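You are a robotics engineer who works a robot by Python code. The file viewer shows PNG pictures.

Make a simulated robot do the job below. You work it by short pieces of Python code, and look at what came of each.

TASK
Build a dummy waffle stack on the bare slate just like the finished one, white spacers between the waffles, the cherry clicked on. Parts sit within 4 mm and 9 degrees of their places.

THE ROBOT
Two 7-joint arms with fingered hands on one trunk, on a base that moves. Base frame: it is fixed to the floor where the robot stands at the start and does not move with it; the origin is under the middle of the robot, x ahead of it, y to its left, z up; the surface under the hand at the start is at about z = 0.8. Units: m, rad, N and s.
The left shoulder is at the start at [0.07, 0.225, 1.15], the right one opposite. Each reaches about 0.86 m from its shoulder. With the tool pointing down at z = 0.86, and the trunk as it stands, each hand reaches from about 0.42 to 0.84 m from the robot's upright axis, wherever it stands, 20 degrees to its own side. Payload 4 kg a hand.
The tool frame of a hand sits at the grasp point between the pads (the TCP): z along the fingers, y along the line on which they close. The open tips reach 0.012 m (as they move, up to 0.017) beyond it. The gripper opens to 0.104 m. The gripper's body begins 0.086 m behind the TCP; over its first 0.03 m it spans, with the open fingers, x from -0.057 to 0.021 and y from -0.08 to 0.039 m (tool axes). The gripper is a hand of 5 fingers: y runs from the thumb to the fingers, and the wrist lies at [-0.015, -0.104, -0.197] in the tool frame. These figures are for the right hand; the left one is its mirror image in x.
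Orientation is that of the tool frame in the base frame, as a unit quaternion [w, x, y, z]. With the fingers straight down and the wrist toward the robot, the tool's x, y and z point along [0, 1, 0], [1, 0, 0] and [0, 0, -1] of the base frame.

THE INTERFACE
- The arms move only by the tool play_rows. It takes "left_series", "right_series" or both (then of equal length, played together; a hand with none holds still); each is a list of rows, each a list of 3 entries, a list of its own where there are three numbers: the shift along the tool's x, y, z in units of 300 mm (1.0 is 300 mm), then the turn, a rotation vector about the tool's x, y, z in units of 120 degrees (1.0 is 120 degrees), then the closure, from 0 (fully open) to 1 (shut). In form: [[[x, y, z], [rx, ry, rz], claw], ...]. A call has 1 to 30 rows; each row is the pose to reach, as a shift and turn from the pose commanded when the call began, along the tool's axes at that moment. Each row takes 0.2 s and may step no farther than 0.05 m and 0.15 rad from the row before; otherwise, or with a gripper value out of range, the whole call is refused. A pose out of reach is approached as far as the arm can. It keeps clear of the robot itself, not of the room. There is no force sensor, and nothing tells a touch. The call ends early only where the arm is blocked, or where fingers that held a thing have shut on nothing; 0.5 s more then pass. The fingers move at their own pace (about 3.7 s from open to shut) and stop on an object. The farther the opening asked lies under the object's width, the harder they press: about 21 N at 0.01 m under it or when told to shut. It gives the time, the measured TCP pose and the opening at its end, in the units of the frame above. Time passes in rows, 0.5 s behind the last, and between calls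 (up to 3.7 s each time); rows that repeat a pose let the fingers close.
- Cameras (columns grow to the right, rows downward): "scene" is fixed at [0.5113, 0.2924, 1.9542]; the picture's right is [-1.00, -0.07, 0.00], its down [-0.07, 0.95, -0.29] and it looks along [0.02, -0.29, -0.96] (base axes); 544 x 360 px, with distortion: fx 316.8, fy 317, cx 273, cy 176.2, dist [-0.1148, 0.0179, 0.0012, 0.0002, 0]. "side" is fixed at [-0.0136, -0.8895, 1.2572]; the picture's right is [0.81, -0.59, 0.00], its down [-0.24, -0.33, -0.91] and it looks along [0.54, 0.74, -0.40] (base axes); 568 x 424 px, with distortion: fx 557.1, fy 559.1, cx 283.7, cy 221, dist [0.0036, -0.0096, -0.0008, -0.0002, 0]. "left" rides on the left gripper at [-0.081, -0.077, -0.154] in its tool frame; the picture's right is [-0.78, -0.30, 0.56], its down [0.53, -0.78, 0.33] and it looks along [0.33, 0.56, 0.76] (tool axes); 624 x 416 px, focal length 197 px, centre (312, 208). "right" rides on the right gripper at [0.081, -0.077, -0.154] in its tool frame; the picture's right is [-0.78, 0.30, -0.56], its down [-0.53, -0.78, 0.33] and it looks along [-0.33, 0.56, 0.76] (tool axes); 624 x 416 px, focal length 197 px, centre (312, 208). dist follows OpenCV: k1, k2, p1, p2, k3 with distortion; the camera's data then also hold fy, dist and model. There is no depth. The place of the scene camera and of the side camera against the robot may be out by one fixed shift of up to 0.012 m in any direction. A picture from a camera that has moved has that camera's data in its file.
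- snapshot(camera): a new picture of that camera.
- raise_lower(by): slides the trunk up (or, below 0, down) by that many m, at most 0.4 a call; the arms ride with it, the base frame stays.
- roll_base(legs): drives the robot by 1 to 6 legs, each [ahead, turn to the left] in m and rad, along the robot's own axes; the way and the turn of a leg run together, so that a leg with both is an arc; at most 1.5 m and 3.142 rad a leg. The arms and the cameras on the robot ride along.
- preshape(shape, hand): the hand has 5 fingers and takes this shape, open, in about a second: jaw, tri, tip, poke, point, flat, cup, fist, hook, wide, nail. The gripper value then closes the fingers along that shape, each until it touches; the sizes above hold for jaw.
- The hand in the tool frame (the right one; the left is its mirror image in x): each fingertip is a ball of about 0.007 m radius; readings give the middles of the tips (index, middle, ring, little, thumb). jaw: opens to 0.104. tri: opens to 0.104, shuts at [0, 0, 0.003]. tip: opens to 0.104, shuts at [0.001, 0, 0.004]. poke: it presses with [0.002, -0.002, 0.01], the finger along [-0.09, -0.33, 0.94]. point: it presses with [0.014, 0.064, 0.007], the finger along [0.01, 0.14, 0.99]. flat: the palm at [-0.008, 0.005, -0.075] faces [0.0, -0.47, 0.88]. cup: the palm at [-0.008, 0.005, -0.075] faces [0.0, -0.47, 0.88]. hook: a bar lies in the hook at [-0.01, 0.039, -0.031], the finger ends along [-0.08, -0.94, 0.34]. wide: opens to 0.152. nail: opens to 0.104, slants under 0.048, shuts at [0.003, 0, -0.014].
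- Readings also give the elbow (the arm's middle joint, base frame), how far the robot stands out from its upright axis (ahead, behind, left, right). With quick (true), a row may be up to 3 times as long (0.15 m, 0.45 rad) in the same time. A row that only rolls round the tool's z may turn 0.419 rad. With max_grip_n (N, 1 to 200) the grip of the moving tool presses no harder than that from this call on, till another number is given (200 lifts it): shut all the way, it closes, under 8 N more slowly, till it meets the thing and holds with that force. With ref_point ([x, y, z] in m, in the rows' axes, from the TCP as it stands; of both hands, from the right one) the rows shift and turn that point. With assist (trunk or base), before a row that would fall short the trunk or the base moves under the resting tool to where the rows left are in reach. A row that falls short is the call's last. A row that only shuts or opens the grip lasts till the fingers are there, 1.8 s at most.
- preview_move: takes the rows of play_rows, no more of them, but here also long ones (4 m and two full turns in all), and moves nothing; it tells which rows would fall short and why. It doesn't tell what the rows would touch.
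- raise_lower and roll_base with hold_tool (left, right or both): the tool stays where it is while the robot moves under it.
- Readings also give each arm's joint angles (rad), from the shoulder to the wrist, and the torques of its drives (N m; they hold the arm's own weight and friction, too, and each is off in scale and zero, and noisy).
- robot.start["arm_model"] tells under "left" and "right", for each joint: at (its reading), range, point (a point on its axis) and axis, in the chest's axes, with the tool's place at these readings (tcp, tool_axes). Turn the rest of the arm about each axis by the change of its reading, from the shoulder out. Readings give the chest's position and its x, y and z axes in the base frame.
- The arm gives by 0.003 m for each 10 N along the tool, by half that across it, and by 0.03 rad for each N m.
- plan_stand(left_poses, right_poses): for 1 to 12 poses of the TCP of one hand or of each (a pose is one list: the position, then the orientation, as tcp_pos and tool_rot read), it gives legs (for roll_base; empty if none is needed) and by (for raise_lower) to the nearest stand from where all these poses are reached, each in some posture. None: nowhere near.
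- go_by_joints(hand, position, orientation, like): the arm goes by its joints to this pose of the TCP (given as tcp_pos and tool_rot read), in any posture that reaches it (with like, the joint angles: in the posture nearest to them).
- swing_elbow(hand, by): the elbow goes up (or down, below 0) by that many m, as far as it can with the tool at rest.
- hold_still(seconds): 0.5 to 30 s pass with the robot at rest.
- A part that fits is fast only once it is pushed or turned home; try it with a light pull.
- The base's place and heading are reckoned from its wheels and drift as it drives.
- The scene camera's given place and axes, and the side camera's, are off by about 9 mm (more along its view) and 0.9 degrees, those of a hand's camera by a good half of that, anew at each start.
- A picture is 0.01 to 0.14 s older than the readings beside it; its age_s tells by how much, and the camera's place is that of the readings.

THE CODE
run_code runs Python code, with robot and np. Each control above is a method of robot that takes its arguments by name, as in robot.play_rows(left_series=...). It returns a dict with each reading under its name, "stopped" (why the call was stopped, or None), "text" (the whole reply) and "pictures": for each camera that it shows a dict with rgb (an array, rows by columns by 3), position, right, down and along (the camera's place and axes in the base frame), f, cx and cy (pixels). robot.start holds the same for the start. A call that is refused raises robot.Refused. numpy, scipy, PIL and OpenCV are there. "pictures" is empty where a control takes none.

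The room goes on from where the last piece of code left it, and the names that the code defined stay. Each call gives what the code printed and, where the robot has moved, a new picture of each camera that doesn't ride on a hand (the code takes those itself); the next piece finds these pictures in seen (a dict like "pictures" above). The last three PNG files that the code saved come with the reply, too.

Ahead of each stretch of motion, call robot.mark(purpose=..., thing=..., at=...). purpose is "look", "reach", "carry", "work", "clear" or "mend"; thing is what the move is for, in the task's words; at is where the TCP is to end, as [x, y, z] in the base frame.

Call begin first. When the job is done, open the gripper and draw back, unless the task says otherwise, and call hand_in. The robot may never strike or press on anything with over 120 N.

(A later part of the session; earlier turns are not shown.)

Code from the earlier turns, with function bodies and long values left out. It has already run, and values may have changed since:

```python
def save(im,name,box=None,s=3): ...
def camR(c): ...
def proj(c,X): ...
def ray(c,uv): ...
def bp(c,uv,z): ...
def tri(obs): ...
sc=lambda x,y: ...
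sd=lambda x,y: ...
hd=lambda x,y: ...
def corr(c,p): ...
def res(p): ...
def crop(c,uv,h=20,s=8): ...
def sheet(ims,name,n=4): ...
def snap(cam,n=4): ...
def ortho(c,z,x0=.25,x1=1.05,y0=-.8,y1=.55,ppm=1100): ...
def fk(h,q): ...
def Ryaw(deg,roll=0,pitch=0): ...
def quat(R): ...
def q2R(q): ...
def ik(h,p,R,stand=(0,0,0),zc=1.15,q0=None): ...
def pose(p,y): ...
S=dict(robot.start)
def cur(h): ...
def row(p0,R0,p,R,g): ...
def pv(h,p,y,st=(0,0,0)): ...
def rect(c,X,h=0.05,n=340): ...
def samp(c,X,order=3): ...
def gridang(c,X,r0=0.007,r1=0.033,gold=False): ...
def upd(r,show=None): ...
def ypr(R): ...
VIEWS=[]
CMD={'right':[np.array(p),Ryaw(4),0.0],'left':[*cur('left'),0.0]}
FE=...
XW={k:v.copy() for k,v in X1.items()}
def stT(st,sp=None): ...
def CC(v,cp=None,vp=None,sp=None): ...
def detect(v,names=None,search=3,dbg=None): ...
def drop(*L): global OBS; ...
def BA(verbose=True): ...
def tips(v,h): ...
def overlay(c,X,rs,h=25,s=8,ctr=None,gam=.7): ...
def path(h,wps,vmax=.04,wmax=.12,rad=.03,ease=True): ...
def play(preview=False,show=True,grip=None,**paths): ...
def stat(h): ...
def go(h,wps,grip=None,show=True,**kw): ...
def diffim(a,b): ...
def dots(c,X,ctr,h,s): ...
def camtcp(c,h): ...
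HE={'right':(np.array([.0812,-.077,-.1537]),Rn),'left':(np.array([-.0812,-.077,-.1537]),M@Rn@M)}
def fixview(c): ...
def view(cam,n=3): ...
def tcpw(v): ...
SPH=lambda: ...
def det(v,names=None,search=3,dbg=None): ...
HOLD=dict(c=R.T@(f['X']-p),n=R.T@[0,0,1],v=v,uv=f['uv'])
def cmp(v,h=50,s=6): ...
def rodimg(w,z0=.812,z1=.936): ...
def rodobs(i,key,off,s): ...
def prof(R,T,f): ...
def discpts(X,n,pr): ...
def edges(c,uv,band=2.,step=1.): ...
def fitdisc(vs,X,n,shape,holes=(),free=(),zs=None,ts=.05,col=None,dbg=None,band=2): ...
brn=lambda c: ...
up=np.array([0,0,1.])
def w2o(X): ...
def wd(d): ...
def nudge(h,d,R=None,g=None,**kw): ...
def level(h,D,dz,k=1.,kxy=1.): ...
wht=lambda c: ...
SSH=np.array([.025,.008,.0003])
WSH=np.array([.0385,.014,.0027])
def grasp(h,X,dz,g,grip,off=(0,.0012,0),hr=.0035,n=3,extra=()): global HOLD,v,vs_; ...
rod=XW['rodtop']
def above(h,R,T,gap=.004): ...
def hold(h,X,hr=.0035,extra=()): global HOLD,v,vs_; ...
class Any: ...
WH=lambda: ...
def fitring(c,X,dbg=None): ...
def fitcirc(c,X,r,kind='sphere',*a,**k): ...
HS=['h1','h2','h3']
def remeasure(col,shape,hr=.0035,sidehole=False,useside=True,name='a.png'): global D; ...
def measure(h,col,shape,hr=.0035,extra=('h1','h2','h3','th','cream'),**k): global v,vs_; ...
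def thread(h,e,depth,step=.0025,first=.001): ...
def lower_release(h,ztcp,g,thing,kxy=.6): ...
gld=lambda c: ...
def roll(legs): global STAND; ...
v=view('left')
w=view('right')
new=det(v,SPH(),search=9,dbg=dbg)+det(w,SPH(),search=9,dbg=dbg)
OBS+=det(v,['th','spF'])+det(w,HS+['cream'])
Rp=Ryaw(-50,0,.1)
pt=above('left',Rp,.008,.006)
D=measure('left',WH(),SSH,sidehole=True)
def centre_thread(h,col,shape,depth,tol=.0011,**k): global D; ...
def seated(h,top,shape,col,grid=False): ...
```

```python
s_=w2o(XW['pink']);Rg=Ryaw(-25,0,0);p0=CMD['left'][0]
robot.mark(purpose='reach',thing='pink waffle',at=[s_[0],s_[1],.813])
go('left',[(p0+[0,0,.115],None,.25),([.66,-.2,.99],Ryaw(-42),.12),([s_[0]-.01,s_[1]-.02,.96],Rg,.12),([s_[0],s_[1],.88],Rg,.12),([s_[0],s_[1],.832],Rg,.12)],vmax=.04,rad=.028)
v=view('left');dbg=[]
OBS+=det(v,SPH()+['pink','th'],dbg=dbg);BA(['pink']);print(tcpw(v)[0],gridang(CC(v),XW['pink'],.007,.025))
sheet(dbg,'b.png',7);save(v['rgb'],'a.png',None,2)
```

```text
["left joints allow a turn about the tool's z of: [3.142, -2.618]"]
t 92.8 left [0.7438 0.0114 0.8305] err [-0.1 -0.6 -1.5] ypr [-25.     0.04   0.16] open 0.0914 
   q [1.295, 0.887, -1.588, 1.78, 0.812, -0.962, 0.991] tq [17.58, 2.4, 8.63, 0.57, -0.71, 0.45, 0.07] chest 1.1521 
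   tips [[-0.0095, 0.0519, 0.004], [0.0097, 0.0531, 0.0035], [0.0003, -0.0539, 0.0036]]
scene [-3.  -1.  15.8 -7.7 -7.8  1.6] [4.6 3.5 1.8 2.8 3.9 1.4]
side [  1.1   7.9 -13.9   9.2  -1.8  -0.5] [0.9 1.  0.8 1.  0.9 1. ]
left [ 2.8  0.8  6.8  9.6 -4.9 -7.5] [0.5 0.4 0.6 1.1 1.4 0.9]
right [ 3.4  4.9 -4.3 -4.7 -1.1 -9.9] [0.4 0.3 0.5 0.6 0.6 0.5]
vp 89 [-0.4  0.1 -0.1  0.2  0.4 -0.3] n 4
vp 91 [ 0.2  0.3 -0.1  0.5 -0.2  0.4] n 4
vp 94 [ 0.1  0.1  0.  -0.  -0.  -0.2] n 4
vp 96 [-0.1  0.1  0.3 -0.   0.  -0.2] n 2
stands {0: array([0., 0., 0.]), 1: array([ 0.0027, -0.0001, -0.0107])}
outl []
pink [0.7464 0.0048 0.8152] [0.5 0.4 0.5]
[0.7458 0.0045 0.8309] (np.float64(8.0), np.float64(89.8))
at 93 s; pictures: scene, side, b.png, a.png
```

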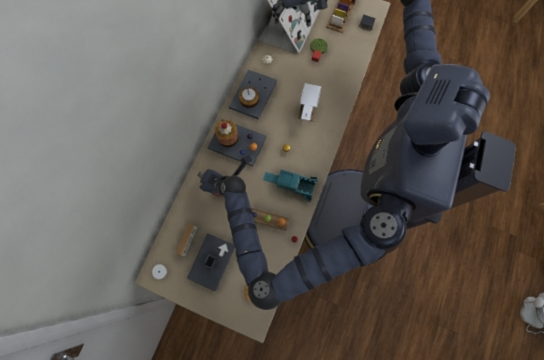

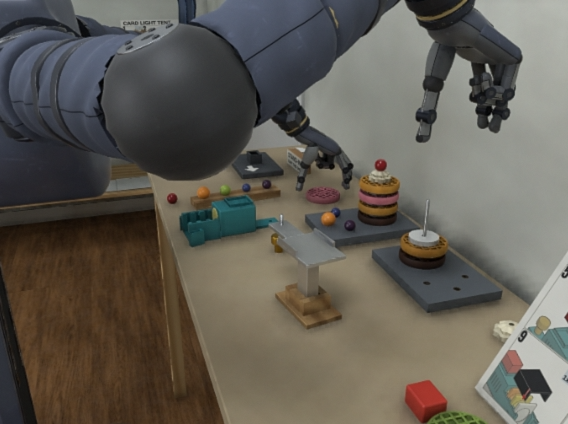

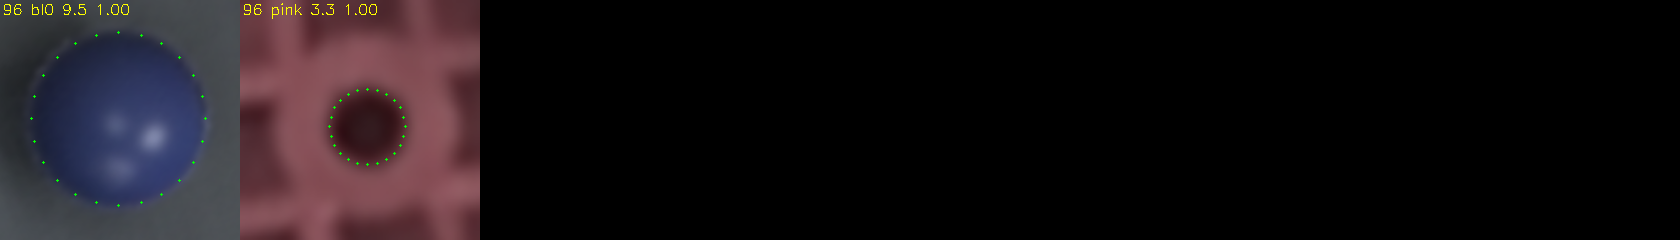

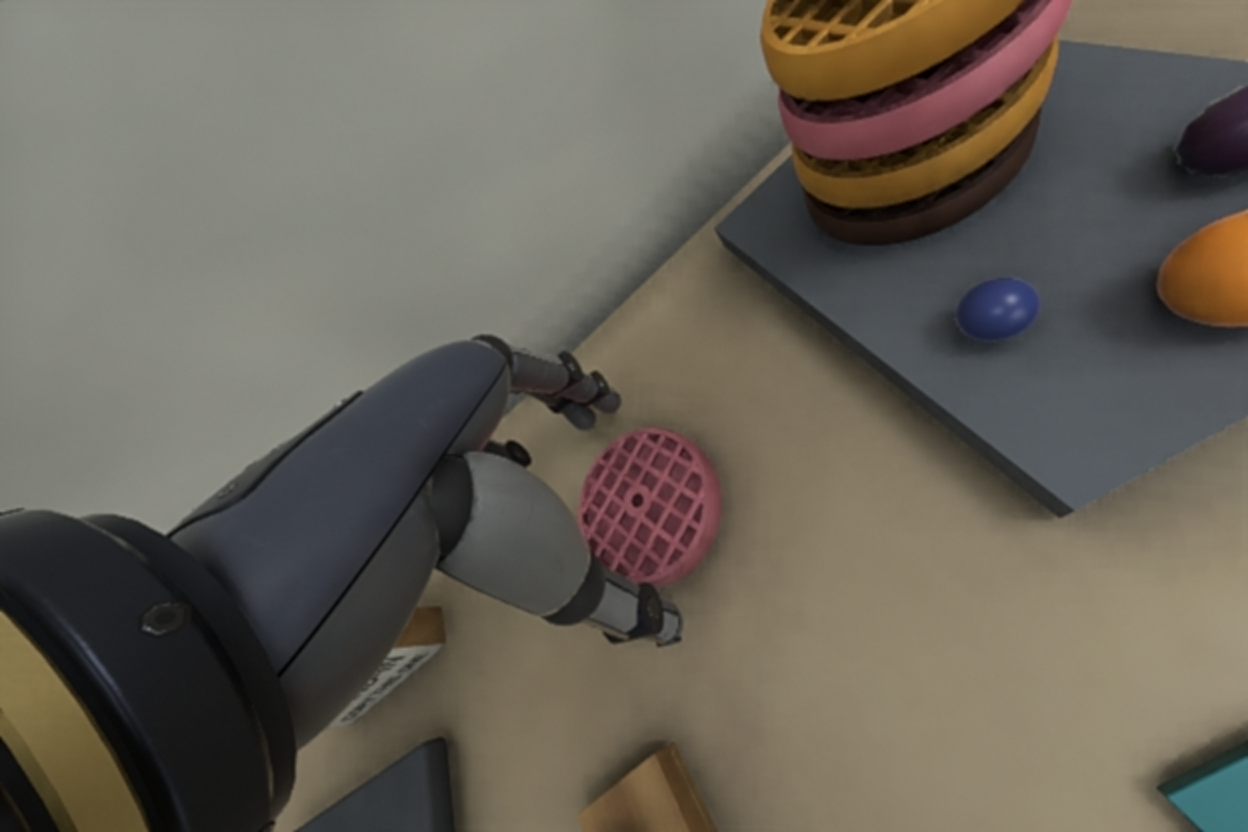

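```python
FE.pop('pink')
grasp('left',XW['pink'],-.0017,1.0,8,off=(0,0,0),n=3)
ga=gridang(CC(v),tcpw(v)[0]+tcpw(v)[1]@HOLD['c'],.007,.025);print(ga)
assert .066<S['left_opening']<.079
robot.mark(purpose='carry',thing='pink waffle',at=[rod[0],rod[1],0.876])
Rp=Ryaw(-25+(-18.6-ga[0]),0,0);pt=above('left',Rp,.014,.006)-[.0005,-.0012,0];p0=CMD['left'][0]
go('left',[(p0+[-.004,0,.045],None,None),([.665,-.07,.97],Ryaw(-38),None),([.645,-.24,.98],Rp,None),(pt+[0,0,.022],Rp,None),(pt,Rp,None)],vmax=.03,rad=.02)
pnk=lambda c:(c[:,0]>1.35*c[:,1])&(c[:,2]>.95*c[:,1])
D=measure('left',pnk,WSH)
```

```text
["left joints allow a turn about the tool's z of: [3.142, -2.618]"]
t 95.4 left [0.7448 0.0129 0.8128] err [ 0.2  0.6 -1.8] ypr [-25.     0.04   0.16] open 0.0698 
   q [1.26, 0.874, -1.593, 1.752, 0.778, -0.932, 1.0] tq [17.66, 2.33, 8.6, 1.24, -0.57, 0.39, -0.03] chest 1.1521 
   tips [[-0.009, 0.0399, 0.0041], [0.0097, 0.041, 0.0041], [0.0005, -0.0444, 0.0036]]
tcp [0.7472 0.0048 0.8133] wanted [0.7464 0.0048 0.8135]
moved [-0.6 -0.2  0. ] in hand [-0.0008 -0.0012 -0.002 ] 0.0034601328089769855 1.0
(np.float64(8.0), np.float64(57.6))
["left joints allow a turn about the tool's z of: [1.047, -0.873]"]
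t 99.9 left [ 0.67   -0.3505  0.9452] err [ 0.9 -3.  -0.8] ypr [-51.72   0.4   -0.1 ] open 0.0697 
   q [1.504, -0.052, -1.496, 1.093, 1.121, -1.068, 0.621] tq [22.8, 0.76, 7.45, 0.73, -0.55, 0.68, 0.02] chest 1.1526 
   tips [[-0.009, 0.0399, 0.0041], [0.0097, 0.041, 0.0041], [0.0005, -0.0444, 0.0036]]
res [('h1', [-0.0, -0.0]), ('h2', [-0.0, 0.1]), ('h3', [0.1, 0.1]), ('cream', [-0.1, 0.1])]
n lm 4 tcp-cmd [-0.  -2.  -0.4] hole shift px [-0.15  0.19]
bottom-rodtop: hand [-0.47 -0.48  5.62] both [ 0.11 -0.84  4.6 ] tilt [ 0.7 -0.1] sg [0.13 0.12 0.17]
at 100 s; pictures: scene, side, a.png
```

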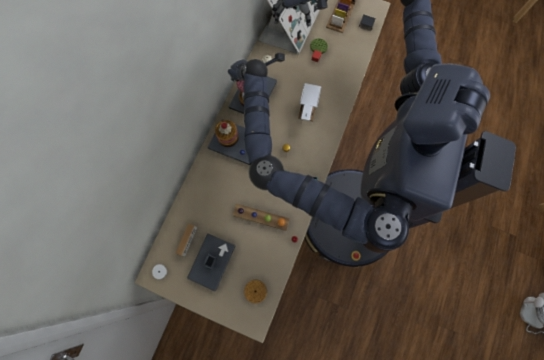

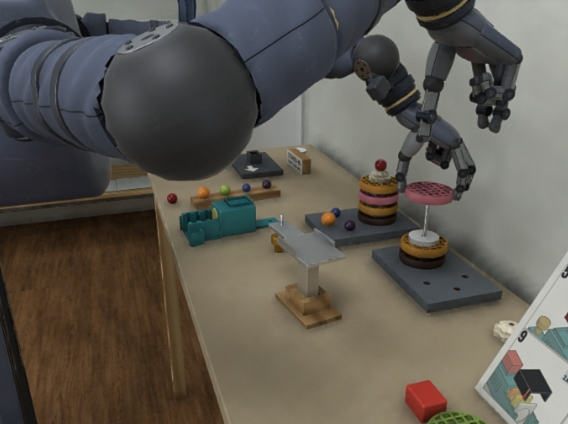

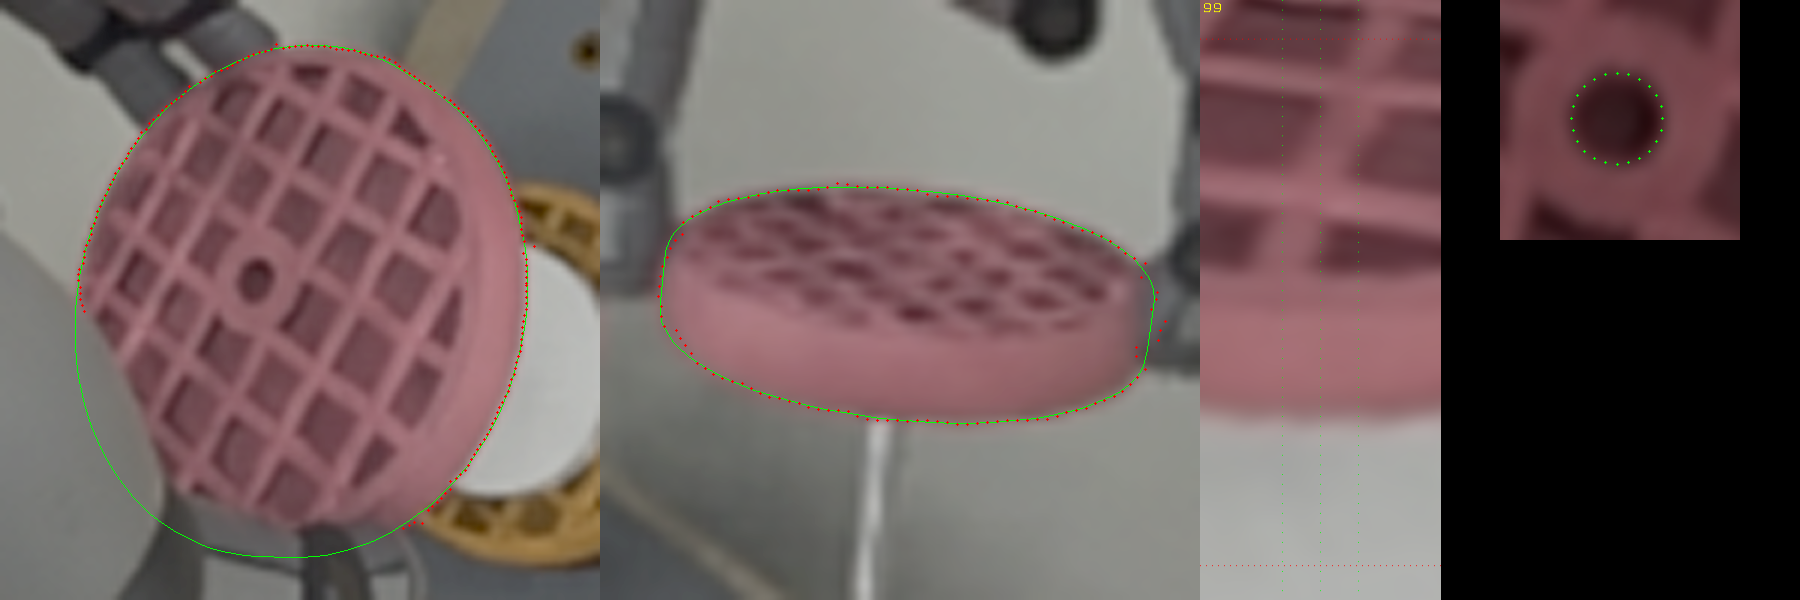

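```python
thread('left',(D['B']+D['Bh'])/2-XW['rodtop'],.013,step=.003,first=.002)
D=measure('left',pnk,WSH)
```

```text
["left joints allow a turn about the tool's z of: [1.047, -0.873]"]
t 101.1 left [ 0.6713 -0.3477  0.9313] err [ 2.  -0.9 -1.7] ypr [-51.72   0.4   -0.1 ] open 0.0696 
   q [1.496, -0.051, -1.527, 1.089, 1.122, -1.037, 0.63] tq [22.29, -0.05, 7.22, -0.21, -0.73, 0.54, 0.02] chest 1.1523 
   tips [[-0.009, 0.0399, 0.0041], [0.0097, 0.041, 0.0041], [0.0007, -0.045, 0.0029]]
res [('h1', [-0.1, -0.0]), ('h2', [-0.0, -0.0]), ('h3', [-0.0, -0.1]), ('cream', [-0.0, -0.2])]
n lm 4 tcp-cmd [ 1.2 -1.9 -1.1] hole shift px [-0.05  0.25]
bottom-rodtop: hand [ 0.82  0.23 -8.11] both [ 0.91 -0.09 -8.46] tilt [ 1.3 -0.2] sg [0.13 0.12 0.17]
at 101 s; pictures: scene, side, a.png
```

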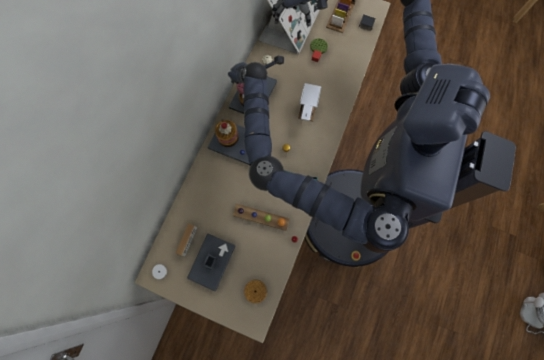

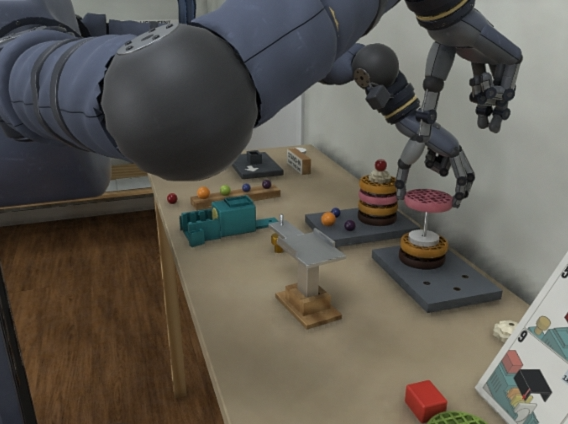

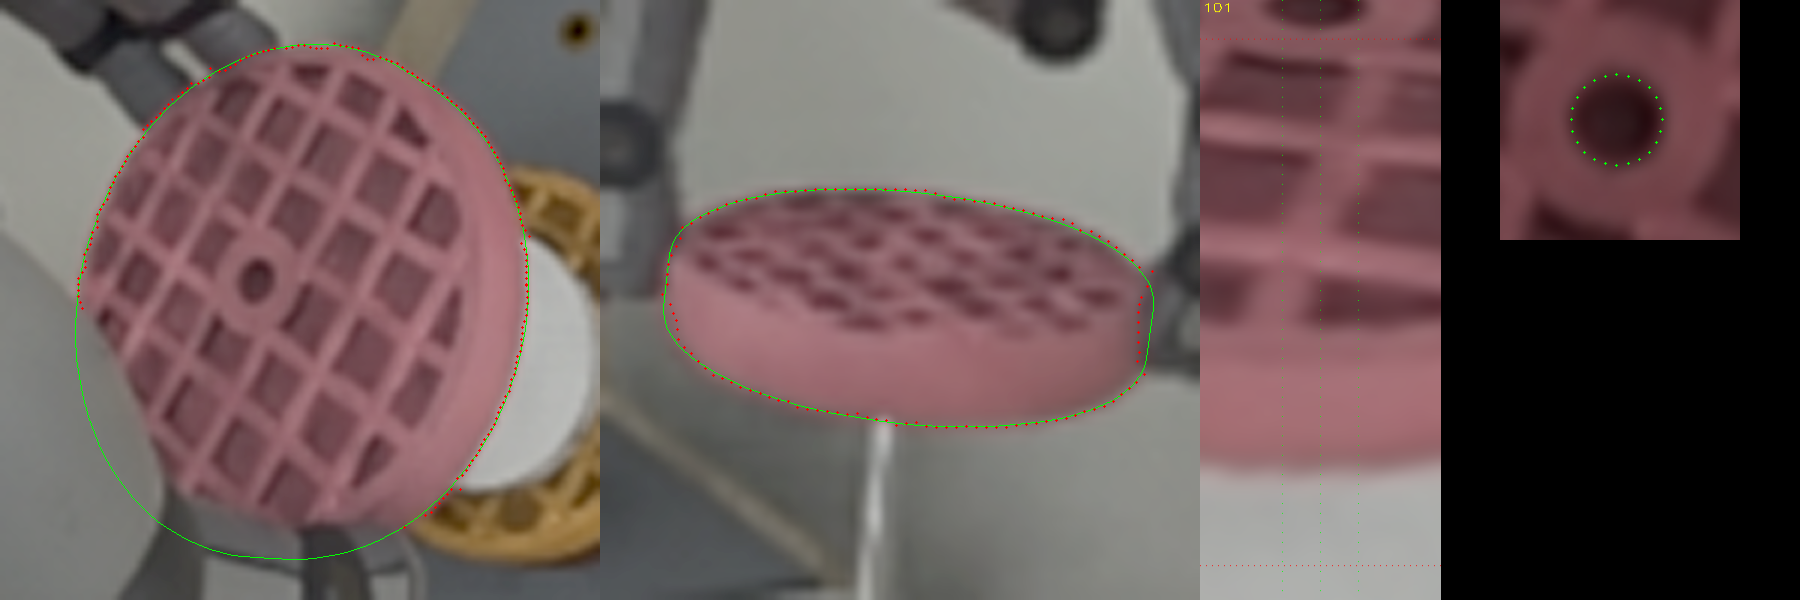

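```python
lower_release('left',.876,.12,'pink waffle');seated('left',.058,WSH,pnk,True)
s_=w2o(XW['spF']);Rg=Ryaw(12,0,.4);p0=CMD['left'][0]
robot.mark(purpose='reach',thing='white spacer',at=[s_[0],s_[1],.811])
go('left',[(p0+[0,0,.11],None,None),([.68,-.18,.995],Ryaw(-38),.25),([s_[0]-.04,s_[1]-.04,.94],Ryaw(8,0,.4),.4),([s_[0],s_[1],.875],Rg,.4),([s_[0],s_[1],.828],Rg,.4)],vmax=.042,rad=.028)
v=view('left');dbg=[]
OBS+=det(v,SPH()+['spF'],search=5,dbg=dbg);BA(['spF']);print(tcpw(v)[0])
sheet(dbg,'b.png',7);save(v['rgb'],'c.png',None,2)
```

```text
["left joints allow a turn about the tool's z of: [0.873, -0.873]"]
t 103.2 left [ 0.6706 -0.3483  0.8764] err [ 1.8 -1.6 -0.7] ypr [-51.72   0.4   -0.1 ] open 0.069 
   q [1.401, -0.061, -1.56, 1.052, 1.049, -0.96, 0.639] tq [22.52, 0.68, 6.97, 0.3, -0.88, 0.29, -0.05] chest 1.1523 
   tips [[-0.009, 0.0399, 0.0041], [0.0097, 0.041, 0.0041], [0.0007, -0.045, 0.0029]]
["left joints allow a turn about the tool's z of: [0.873, -0.873]"]
t 104.7 left [ 0.6714 -0.3483  0.8764] err [ 2.6 -1.6 -0.7] ypr [-51.72   0.4   -0.1 ] open 0.09 
   q [1.401, -0.059, -1.56, 1.052, 1.049, -0.96, 0.639] tq [21.68, -1.33, 7.2, 0.94, -0.45, 0.48, -0.01] chest 1.1523 
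   tips [[-0.0091, 0.0532, 0.0042], [0.0098, 0.0537, 0.0037], [0.0003, -0.0539, 0.0028]]
seated [ 0.849  -0.3602 57.9238] [-0.2704 -0.4518] (np.float64(-17.0), np.float64(33.9))
["left joints allow a turn about the tool's z of: [0.698, -1.047]"]
t 110.2 left [0.9175 0.3375 0.829 ] err [ 0.5 -1.4  1. ] ypr [11.93  0.29  0.36] open 0.0625 
   q [1.304, 0.984, -1.525, 0.901, 1.206, -0.777, 0.6] tq [18.04, 4.21, 6.0, -0.74, -0.39, 0.68, -0.02] chest 1.1512 
   tips [[-0.0094, 0.0383, 0.004], [0.0085, 0.0392, 0.0037], [-0.0001, -0.039, 0.0029]]
scene [-3.7 -0.3 16.3 -7.2 -7.3  1.5] [4.4 3.3 1.5 2.7 3.8 1.3]
side [  1.1   7.9 -13.9   9.2  -1.7  -0.5] [0.9 1.  0.8 1.  0.9 1. ]
left [ 2.8  0.8  6.8  9.6 -4.8 -7.5] [0.5 0.4 0.5 1.  1.4 0.9]
right [ 3.4  4.9 -4.2 -4.7 -1.1 -9.9] [0.3 0.3 0.5 0.6 0.6 0.5]
vp 99 [ 0.   0.2 -0.1  0.4 -0.1  0.1] n 4
vp 101 [ 0.1 -0.3  0.2 -0.6 -0.   0.1] n 4
vp 104 [ 0.2  0.1  0.1 -0.3 -0.1  0.3] n 4
vp 106 [ 0.  0.  0.  0. -0. -0.] n 1
stands {0: array([0., 0., 0.]), 1: array([ 0.0026, -0.0002, -0.0105])}
outl []
spF [0.9225 0.3296 0.8093] [0.7 0.7 0.6]
[0.9236 0.3287 0.83  ]
at 110 s; pictures: scene, side, a.png, b.png, c.png
```

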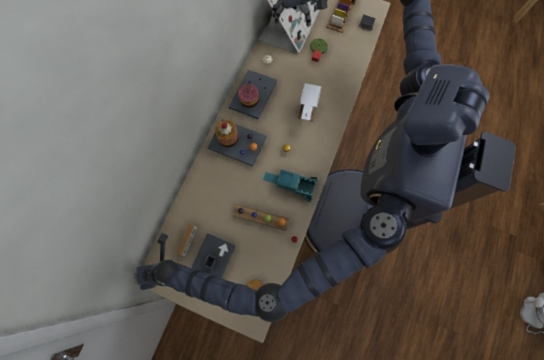

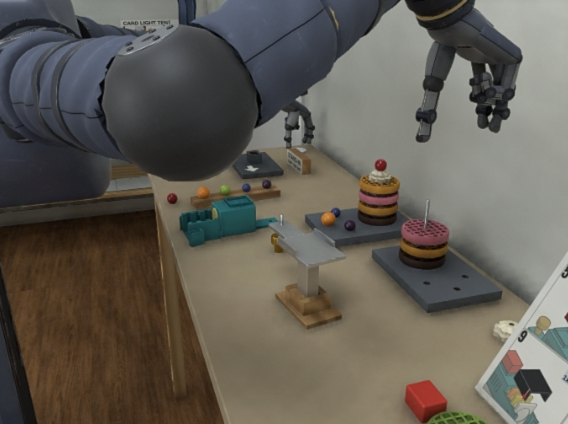

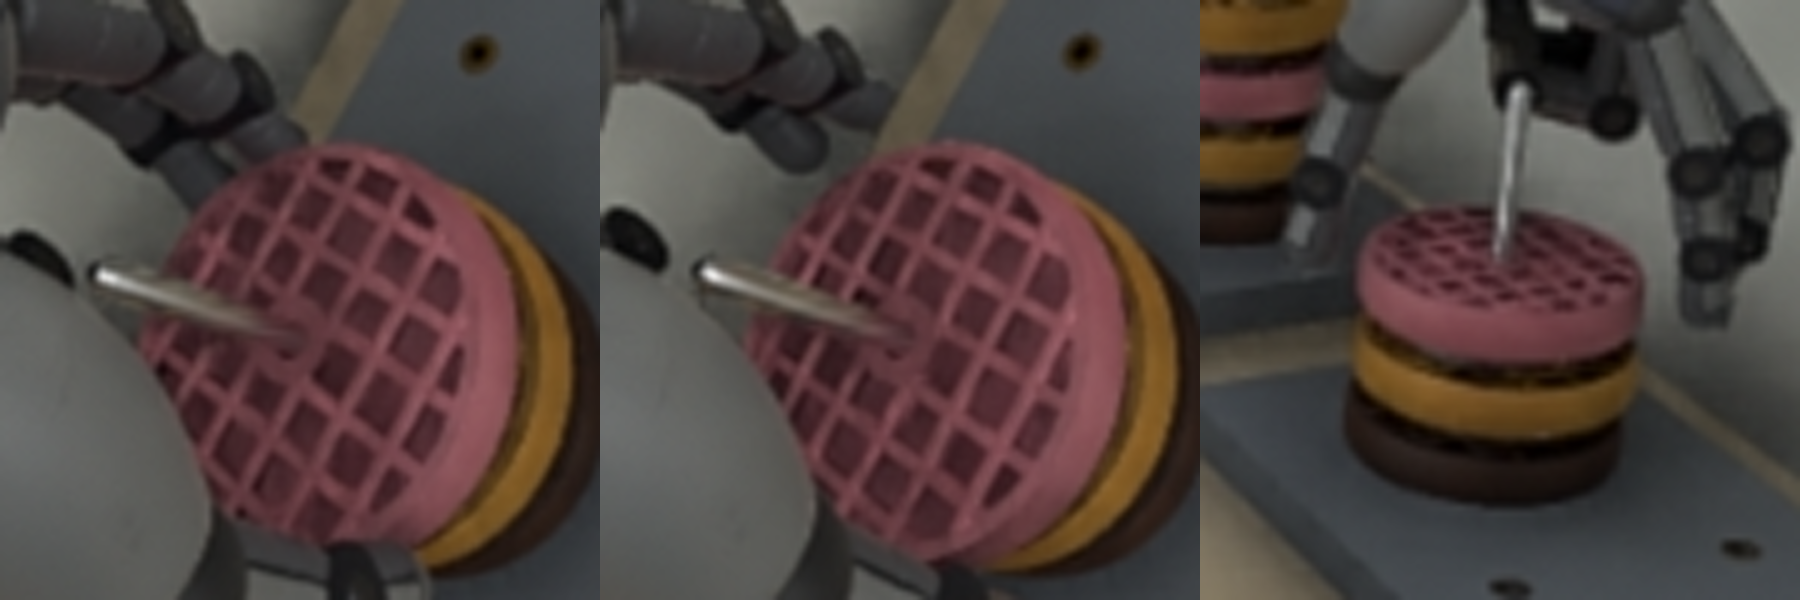

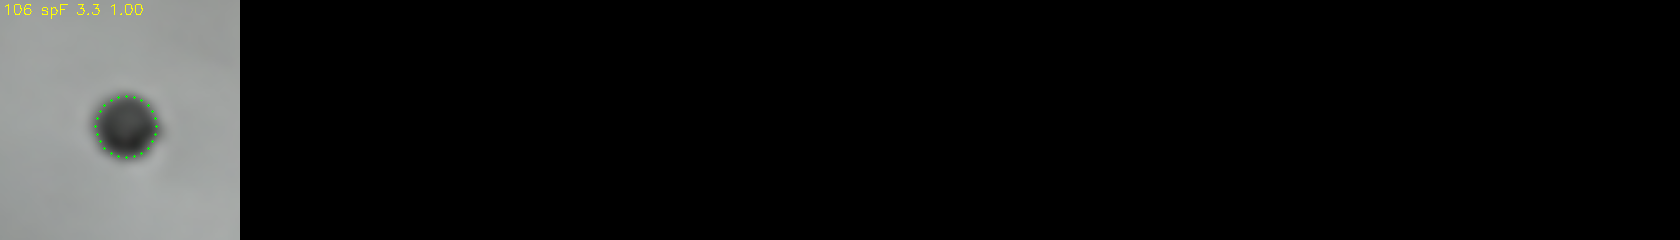

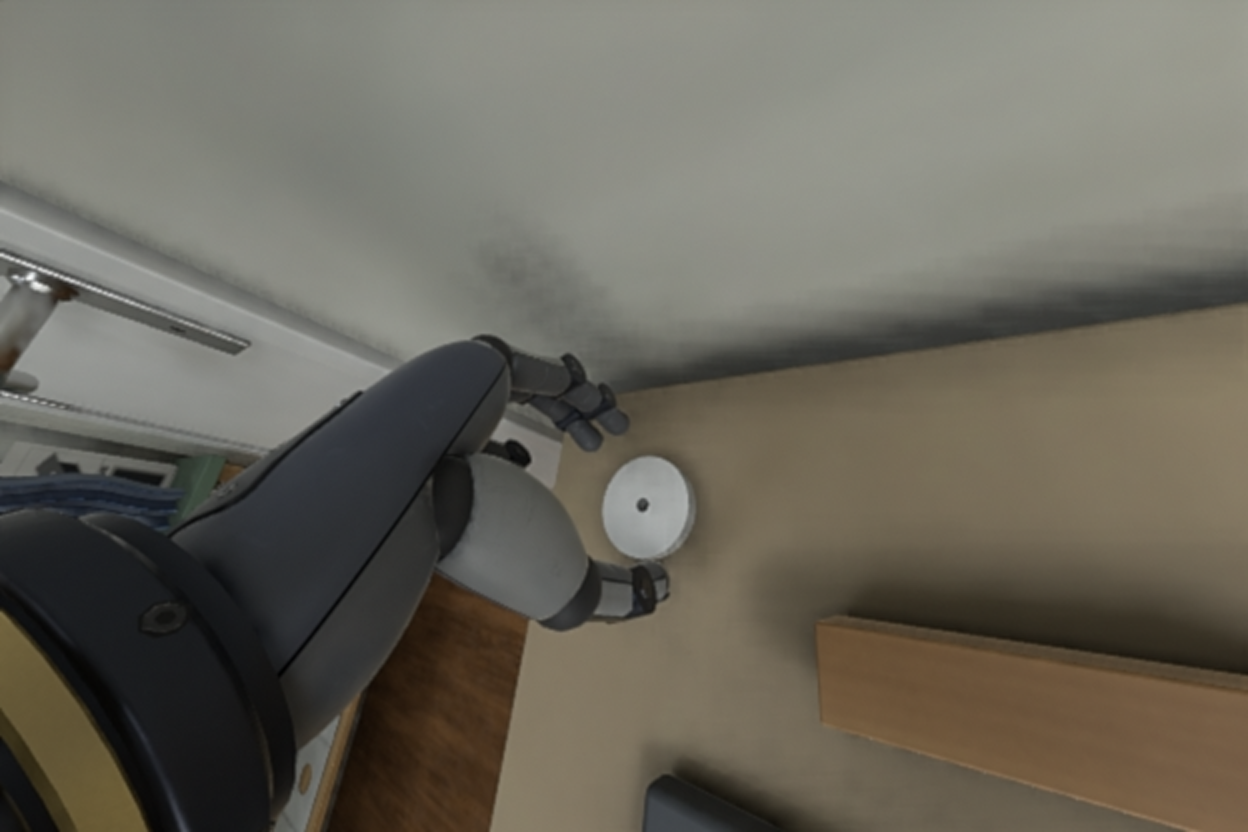

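```python
FE.pop('spF');CMD['left'][2]=.43
grasp('left',XW['spF'],.0017,1.0,5,off=(0,-.001,0),n=4)
print(ypr(tcpw(v)[1]));assert .038<S['left_opening']<.05
robot.mark(purpose='carry',thing='white spacer',at=[rod[0],rod[1],0.889])
p0,R0,g=CMD['left']
play(left=[(p0+[-max(0,z-.02)*.3,0,z],R0,g) for z in (.003,.009,.018,.031,.045,.055,.06)])
v=view('left');BA(False)
p,R=tcpw(v);f=fitcirc(CC(v),p+R@HOLD['c'],.0035,'hole',4);print(f['uv']-HOLD['uv'])
sheet(cmp(v),'a.png',3)
```

```text
["left joints allow a turn about the tool's z of: [0.698, -1.047]"]
t 112.9 left [0.9163 0.3383 0.8116] err [-0.6 -1.7  2.6] ypr [11.86 -0.11  0.23] open 0.0429 
   q [1.264, 0.967, -1.52, 0.871, 1.203, -0.735, 0.604] tq [16.39, 4.6, 4.97, -0.79, -0.23, 0.06, -0.01] chest 1.1512 
   tips [[-0.0085, 0.0263, 0.0035], [0.0086, 0.0273, 0.0035], [0.0001, -0.0317, 0.0031]]
tcp [0.9227 0.3292 0.8118] wanted [0.9235 0.3298 0.811 ]
moved [-1.6 -1.1  0. ] in hand [-0.0004 -0.0019  0.0025] 0.003386432695877644 1.0
[11.27 -0.05  0.25]
["left joints allow a turn about the tool's z of: [0.873, -1.222]"]
t 114.8 left [0.905  0.3404 0.8696] err [0.1 0.4 0.6] ypr [12.02  0.31  0.2 ] open 0.0418 
   q [1.351, 1.066, -1.489, 1.042, 1.162, -0.874, 0.637] tq [17.2, 3.6, 7.17, -0.06, -0.34, 0.47, -0.05] chest 1.1512 
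   tips [[-0.0085, 0.0263, 0.0035], [0.0089, 0.0257, 0.0036], [0.0001, -0.0317, 0.0031]]
[0.477  0.7117]
at 115 s; pictures: scene, side, a.png
```

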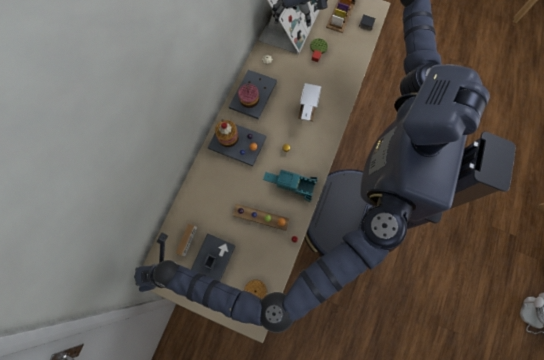

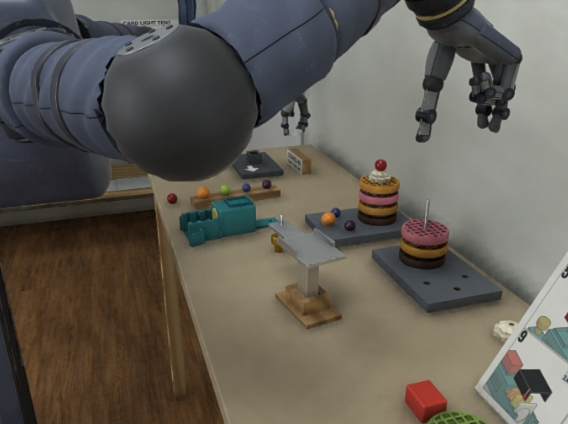

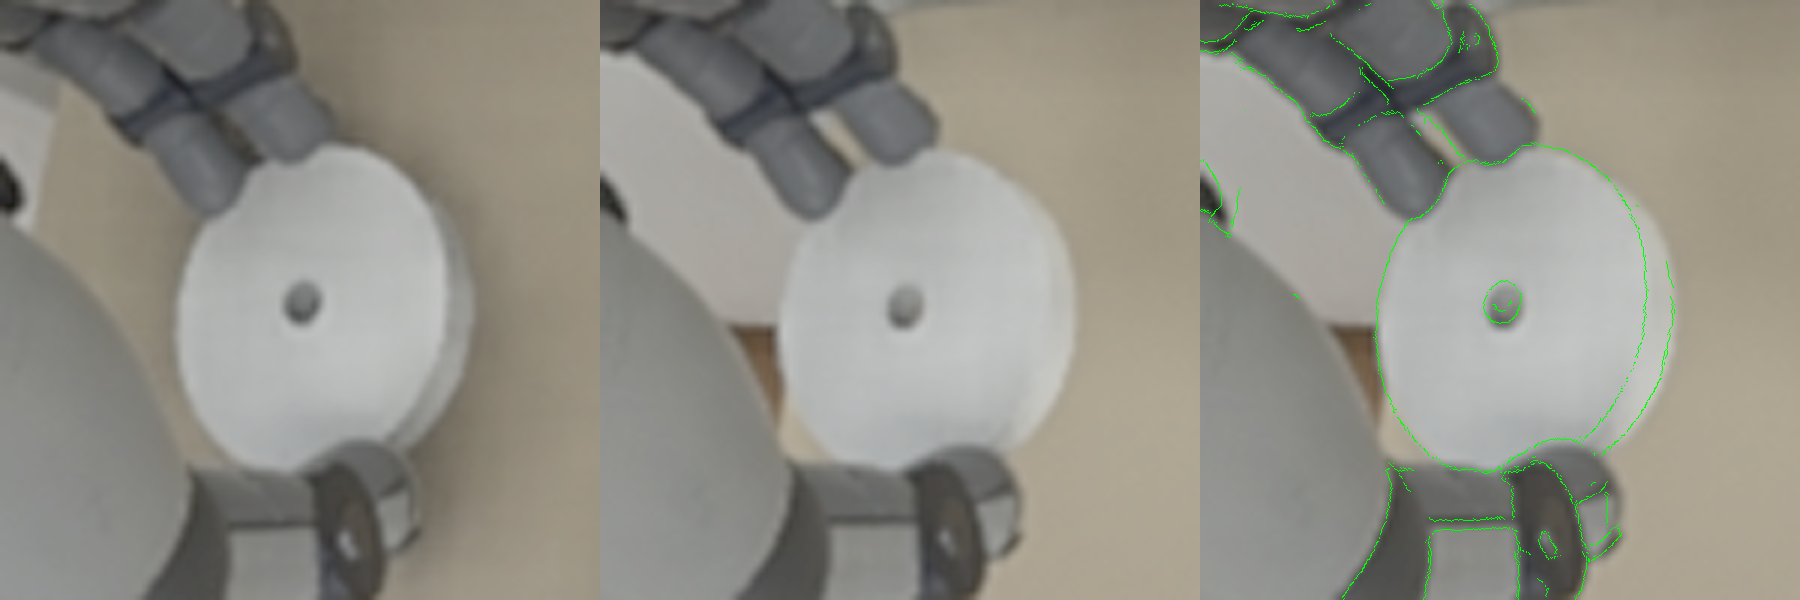

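```python
u1=f['uv']
go('left',[([.86,.28,.89],Ryaw(5,0,.2),None),([.72,.02,.895],Ryaw(-25,0,0),None)],vmax=.028,rad=.02)
v=view('left');OBS+=det(v,SPH()+['th']);BA(False)
p,R=tcpw(v);f=fitcirc(CC(v),p+R@HOLD['c'],.0035,'hole',4);print(f['uv']-u1)
sheet(cmp(v),'a.png',3)
```

```text
["left joints allow a turn about the tool's z of: [3.491, -2.269]"]
t 118.6 left [0.7191 0.019  0.8922] err [-0.9 -1.  -2.8] ypr [-24.75  -0.03  -0.16] open 0.0412 
   q [1.388, 0.965, -1.538, 1.939, 0.901, -1.093, 0.993] tq [16.03, 2.46, 8.3, 0.84, -0.65, 0.45, 0.03] chest 1.153 
   tips [[-0.0085, 0.0263, 0.0035], [0.0089, 0.0257, 0.0036], [0.0001, -0.0317, 0.0031]]
[-0.3163  0.0775]
at 119 s; pictures: scene, side, a.png
```

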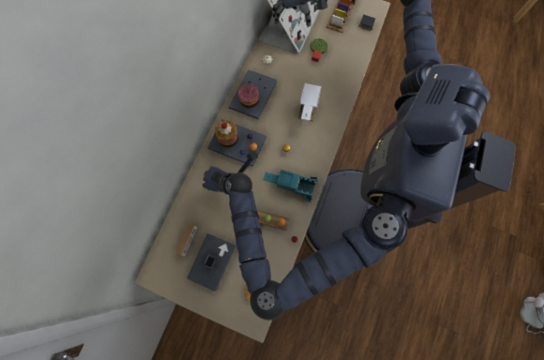

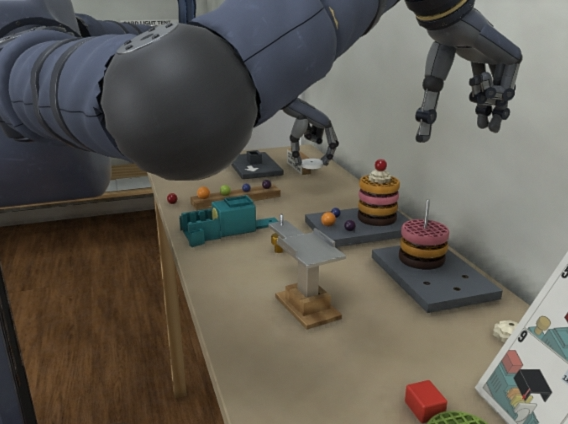

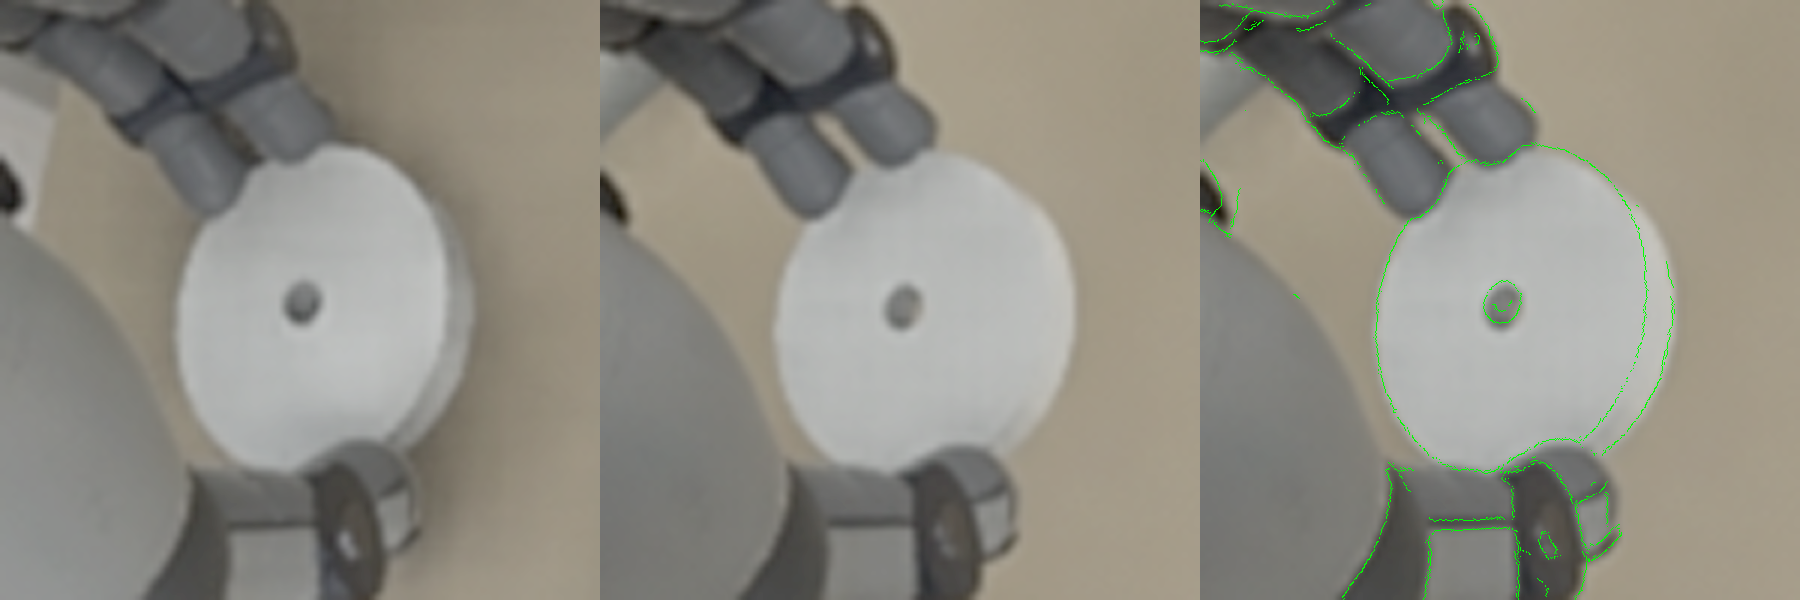

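```python
HOLD.update(c=R.T@(f['X']-p),uv=f['uv'],v=v)
Rp=Ryaw(-50,0,0);pt=above('left',Rp,.008,.0055)-[.0007,-.0017,0]
go('left',[([.65,-.08,.967],Ryaw(-40),None),([.64,-.24,.972],Rp,None),(pt+[0,0,.024],Rp,None),(pt,Rp,None)],vmax=.028,rad=.02)
D=measure('left',WH(),SSH,sidehole=True)
```

```text
["left joints allow a turn about the tool's z of: [1.047, -0.873]"]
t 123.0 left [ 0.6713 -0.3508  0.9426] err [ 2.  -2.4 -1.4] ypr [-50.01   0.08  -0.22] open 0.0412 
   q [1.504, -0.054, -1.501, 1.093, 1.103, -1.07, 0.66] tq [21.88, -0.25, 7.47, 0.6, -0.43, 0.44, -0.02] chest 1.1514 
   tips [[-0.0085, 0.0263, 0.0035], [0.0089, 0.0257, 0.0036], [0.0001, -0.0317, 0.0031]]
res [('h1', [0.1, 0.3]), ('h2', [0.1, 0.4]), ('h3', [0.1, 0.3]), ('cream', [0.1, 0.2])]
tri [1.4  0.26 2.38] [array([-0., -0.]), array([-0.,  0.])]
n lm 4 tcp-cmd [ 1.4 -1.6 -2. ] hole shift px [-0.01  0.04]
bottom-rodtop: hand [0.57 0.31 3.52] both [1.41 0.35 2.32] tilt [-1.1 -0.5] sg [0.16 0.11 0.2 ]
at 123 s; pictures: scene, side, a.png
```

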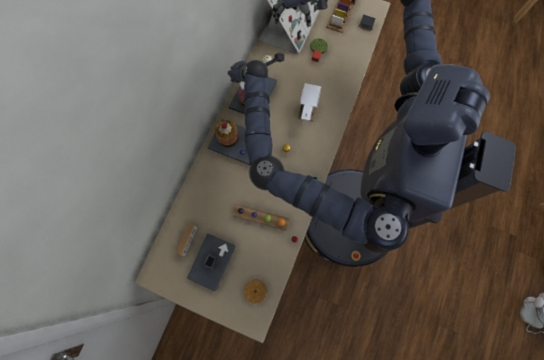

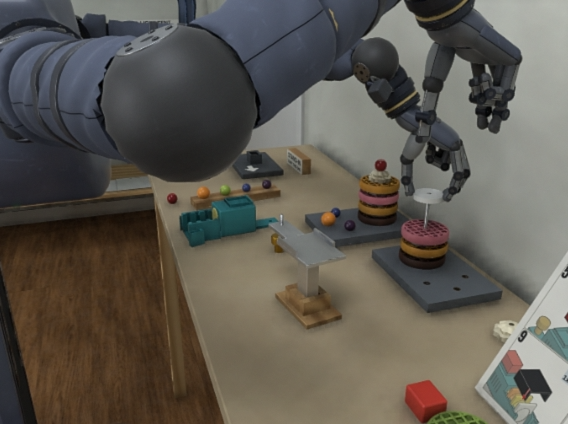

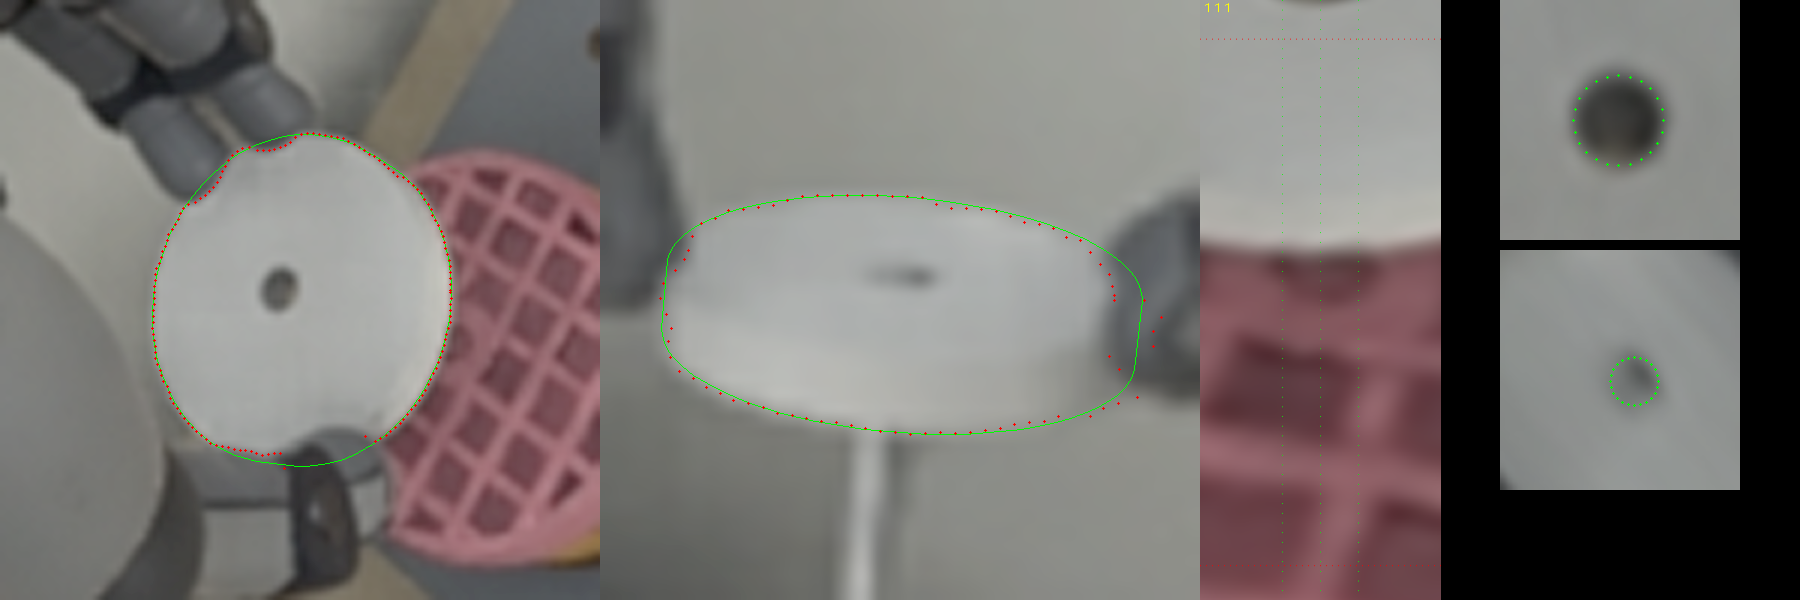

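```python
_det=det
def det(v,*a,**k):
    O=_det(v,*a,**k)
    for o in O:
        if o['k'] in HS and v['cam'] in HE: o['s']=.13
    return O
for o in OBS:
    if o['k'] in HS and o['v']>=22: o['s']=.13
BA(False);D=remeasure(WH(),SSH,sidehole=True)
centre_thread('left',WH,SSH,.009,sidehole=True)
```

```text
tri [2.23 0.22 1.86] [array([-0.4, -0.5]), array([-0.4,  0.2])]
n lm 4 tcp-cmd [ 1.3 -1.3 -2. ] hole shift px [-0.01  0.04]
bottom-rodtop: hand [0.51 0.62 3.39] both [1.33 0.67 2.22] tilt [-1.1 -0.5] sg [0.17 0.11 0.2 ]
["left joints allow a turn about the tool's z of: [1.047, -0.873]"]
res [('h1', [-0.0, -0.0]), ('h2', [0.0, -0.0]), ('h3', [0.0, 0.0]), ('cream', [-0.2, -0.0])]
tri [-0.02 -0.15  3.07] [array([-0.1, -0.2]), array([-0.1,  0.1])]
n lm 4 tcp-cmd [ 1.1 -1.2 -0.9] hole shift px [0.01 0.02]
bottom-rodtop: hand [-0.91 -0.    4.02] both [-0.34  0.03  3.25] tilt [-0.9 -0.1] sg [0.17 0.11 0.2 ]
["left joints allow a turn about the tool's z of: [1.047, -0.873]"]
t 124.7 left [ 0.6685 -0.3509  0.9332] err [ 0.1 -1.9 -1.2] ypr [-50.01   0.15  -0.07] open 0.0412 
   q [1.496, -0.058, -1.525, 1.094, 1.096, -1.051, 0.677] tq [21.2, -1.13, 6.99, -0.1, -0.36, 0.69, 0.12] chest 1.1533 
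   tips [[-0.0085, 0.0263, 0.0035], [0.0089, 0.0257, 0.0036], [0.0001, -0.0317, 0.0031]]
res [('h1', [-0.0, -0.1]), ('h2', [-0.0, 0.0]), ('h3', [-0.0, 0.0]), ('cream', [-0.1, -0.0])]
n lm 4 tcp-cmd [-0.  -1.9 -0.5] hole shift px [-0.18  0.09]
bottom-rodtop: hand [-1.46 -0.62 -4.55] both [-0.56 -0.55 -5.58] tilt [-1.9 -0.9] sg [0.19 0.11 0.23]
at 125 s; pictures: scene, side, a.png
```

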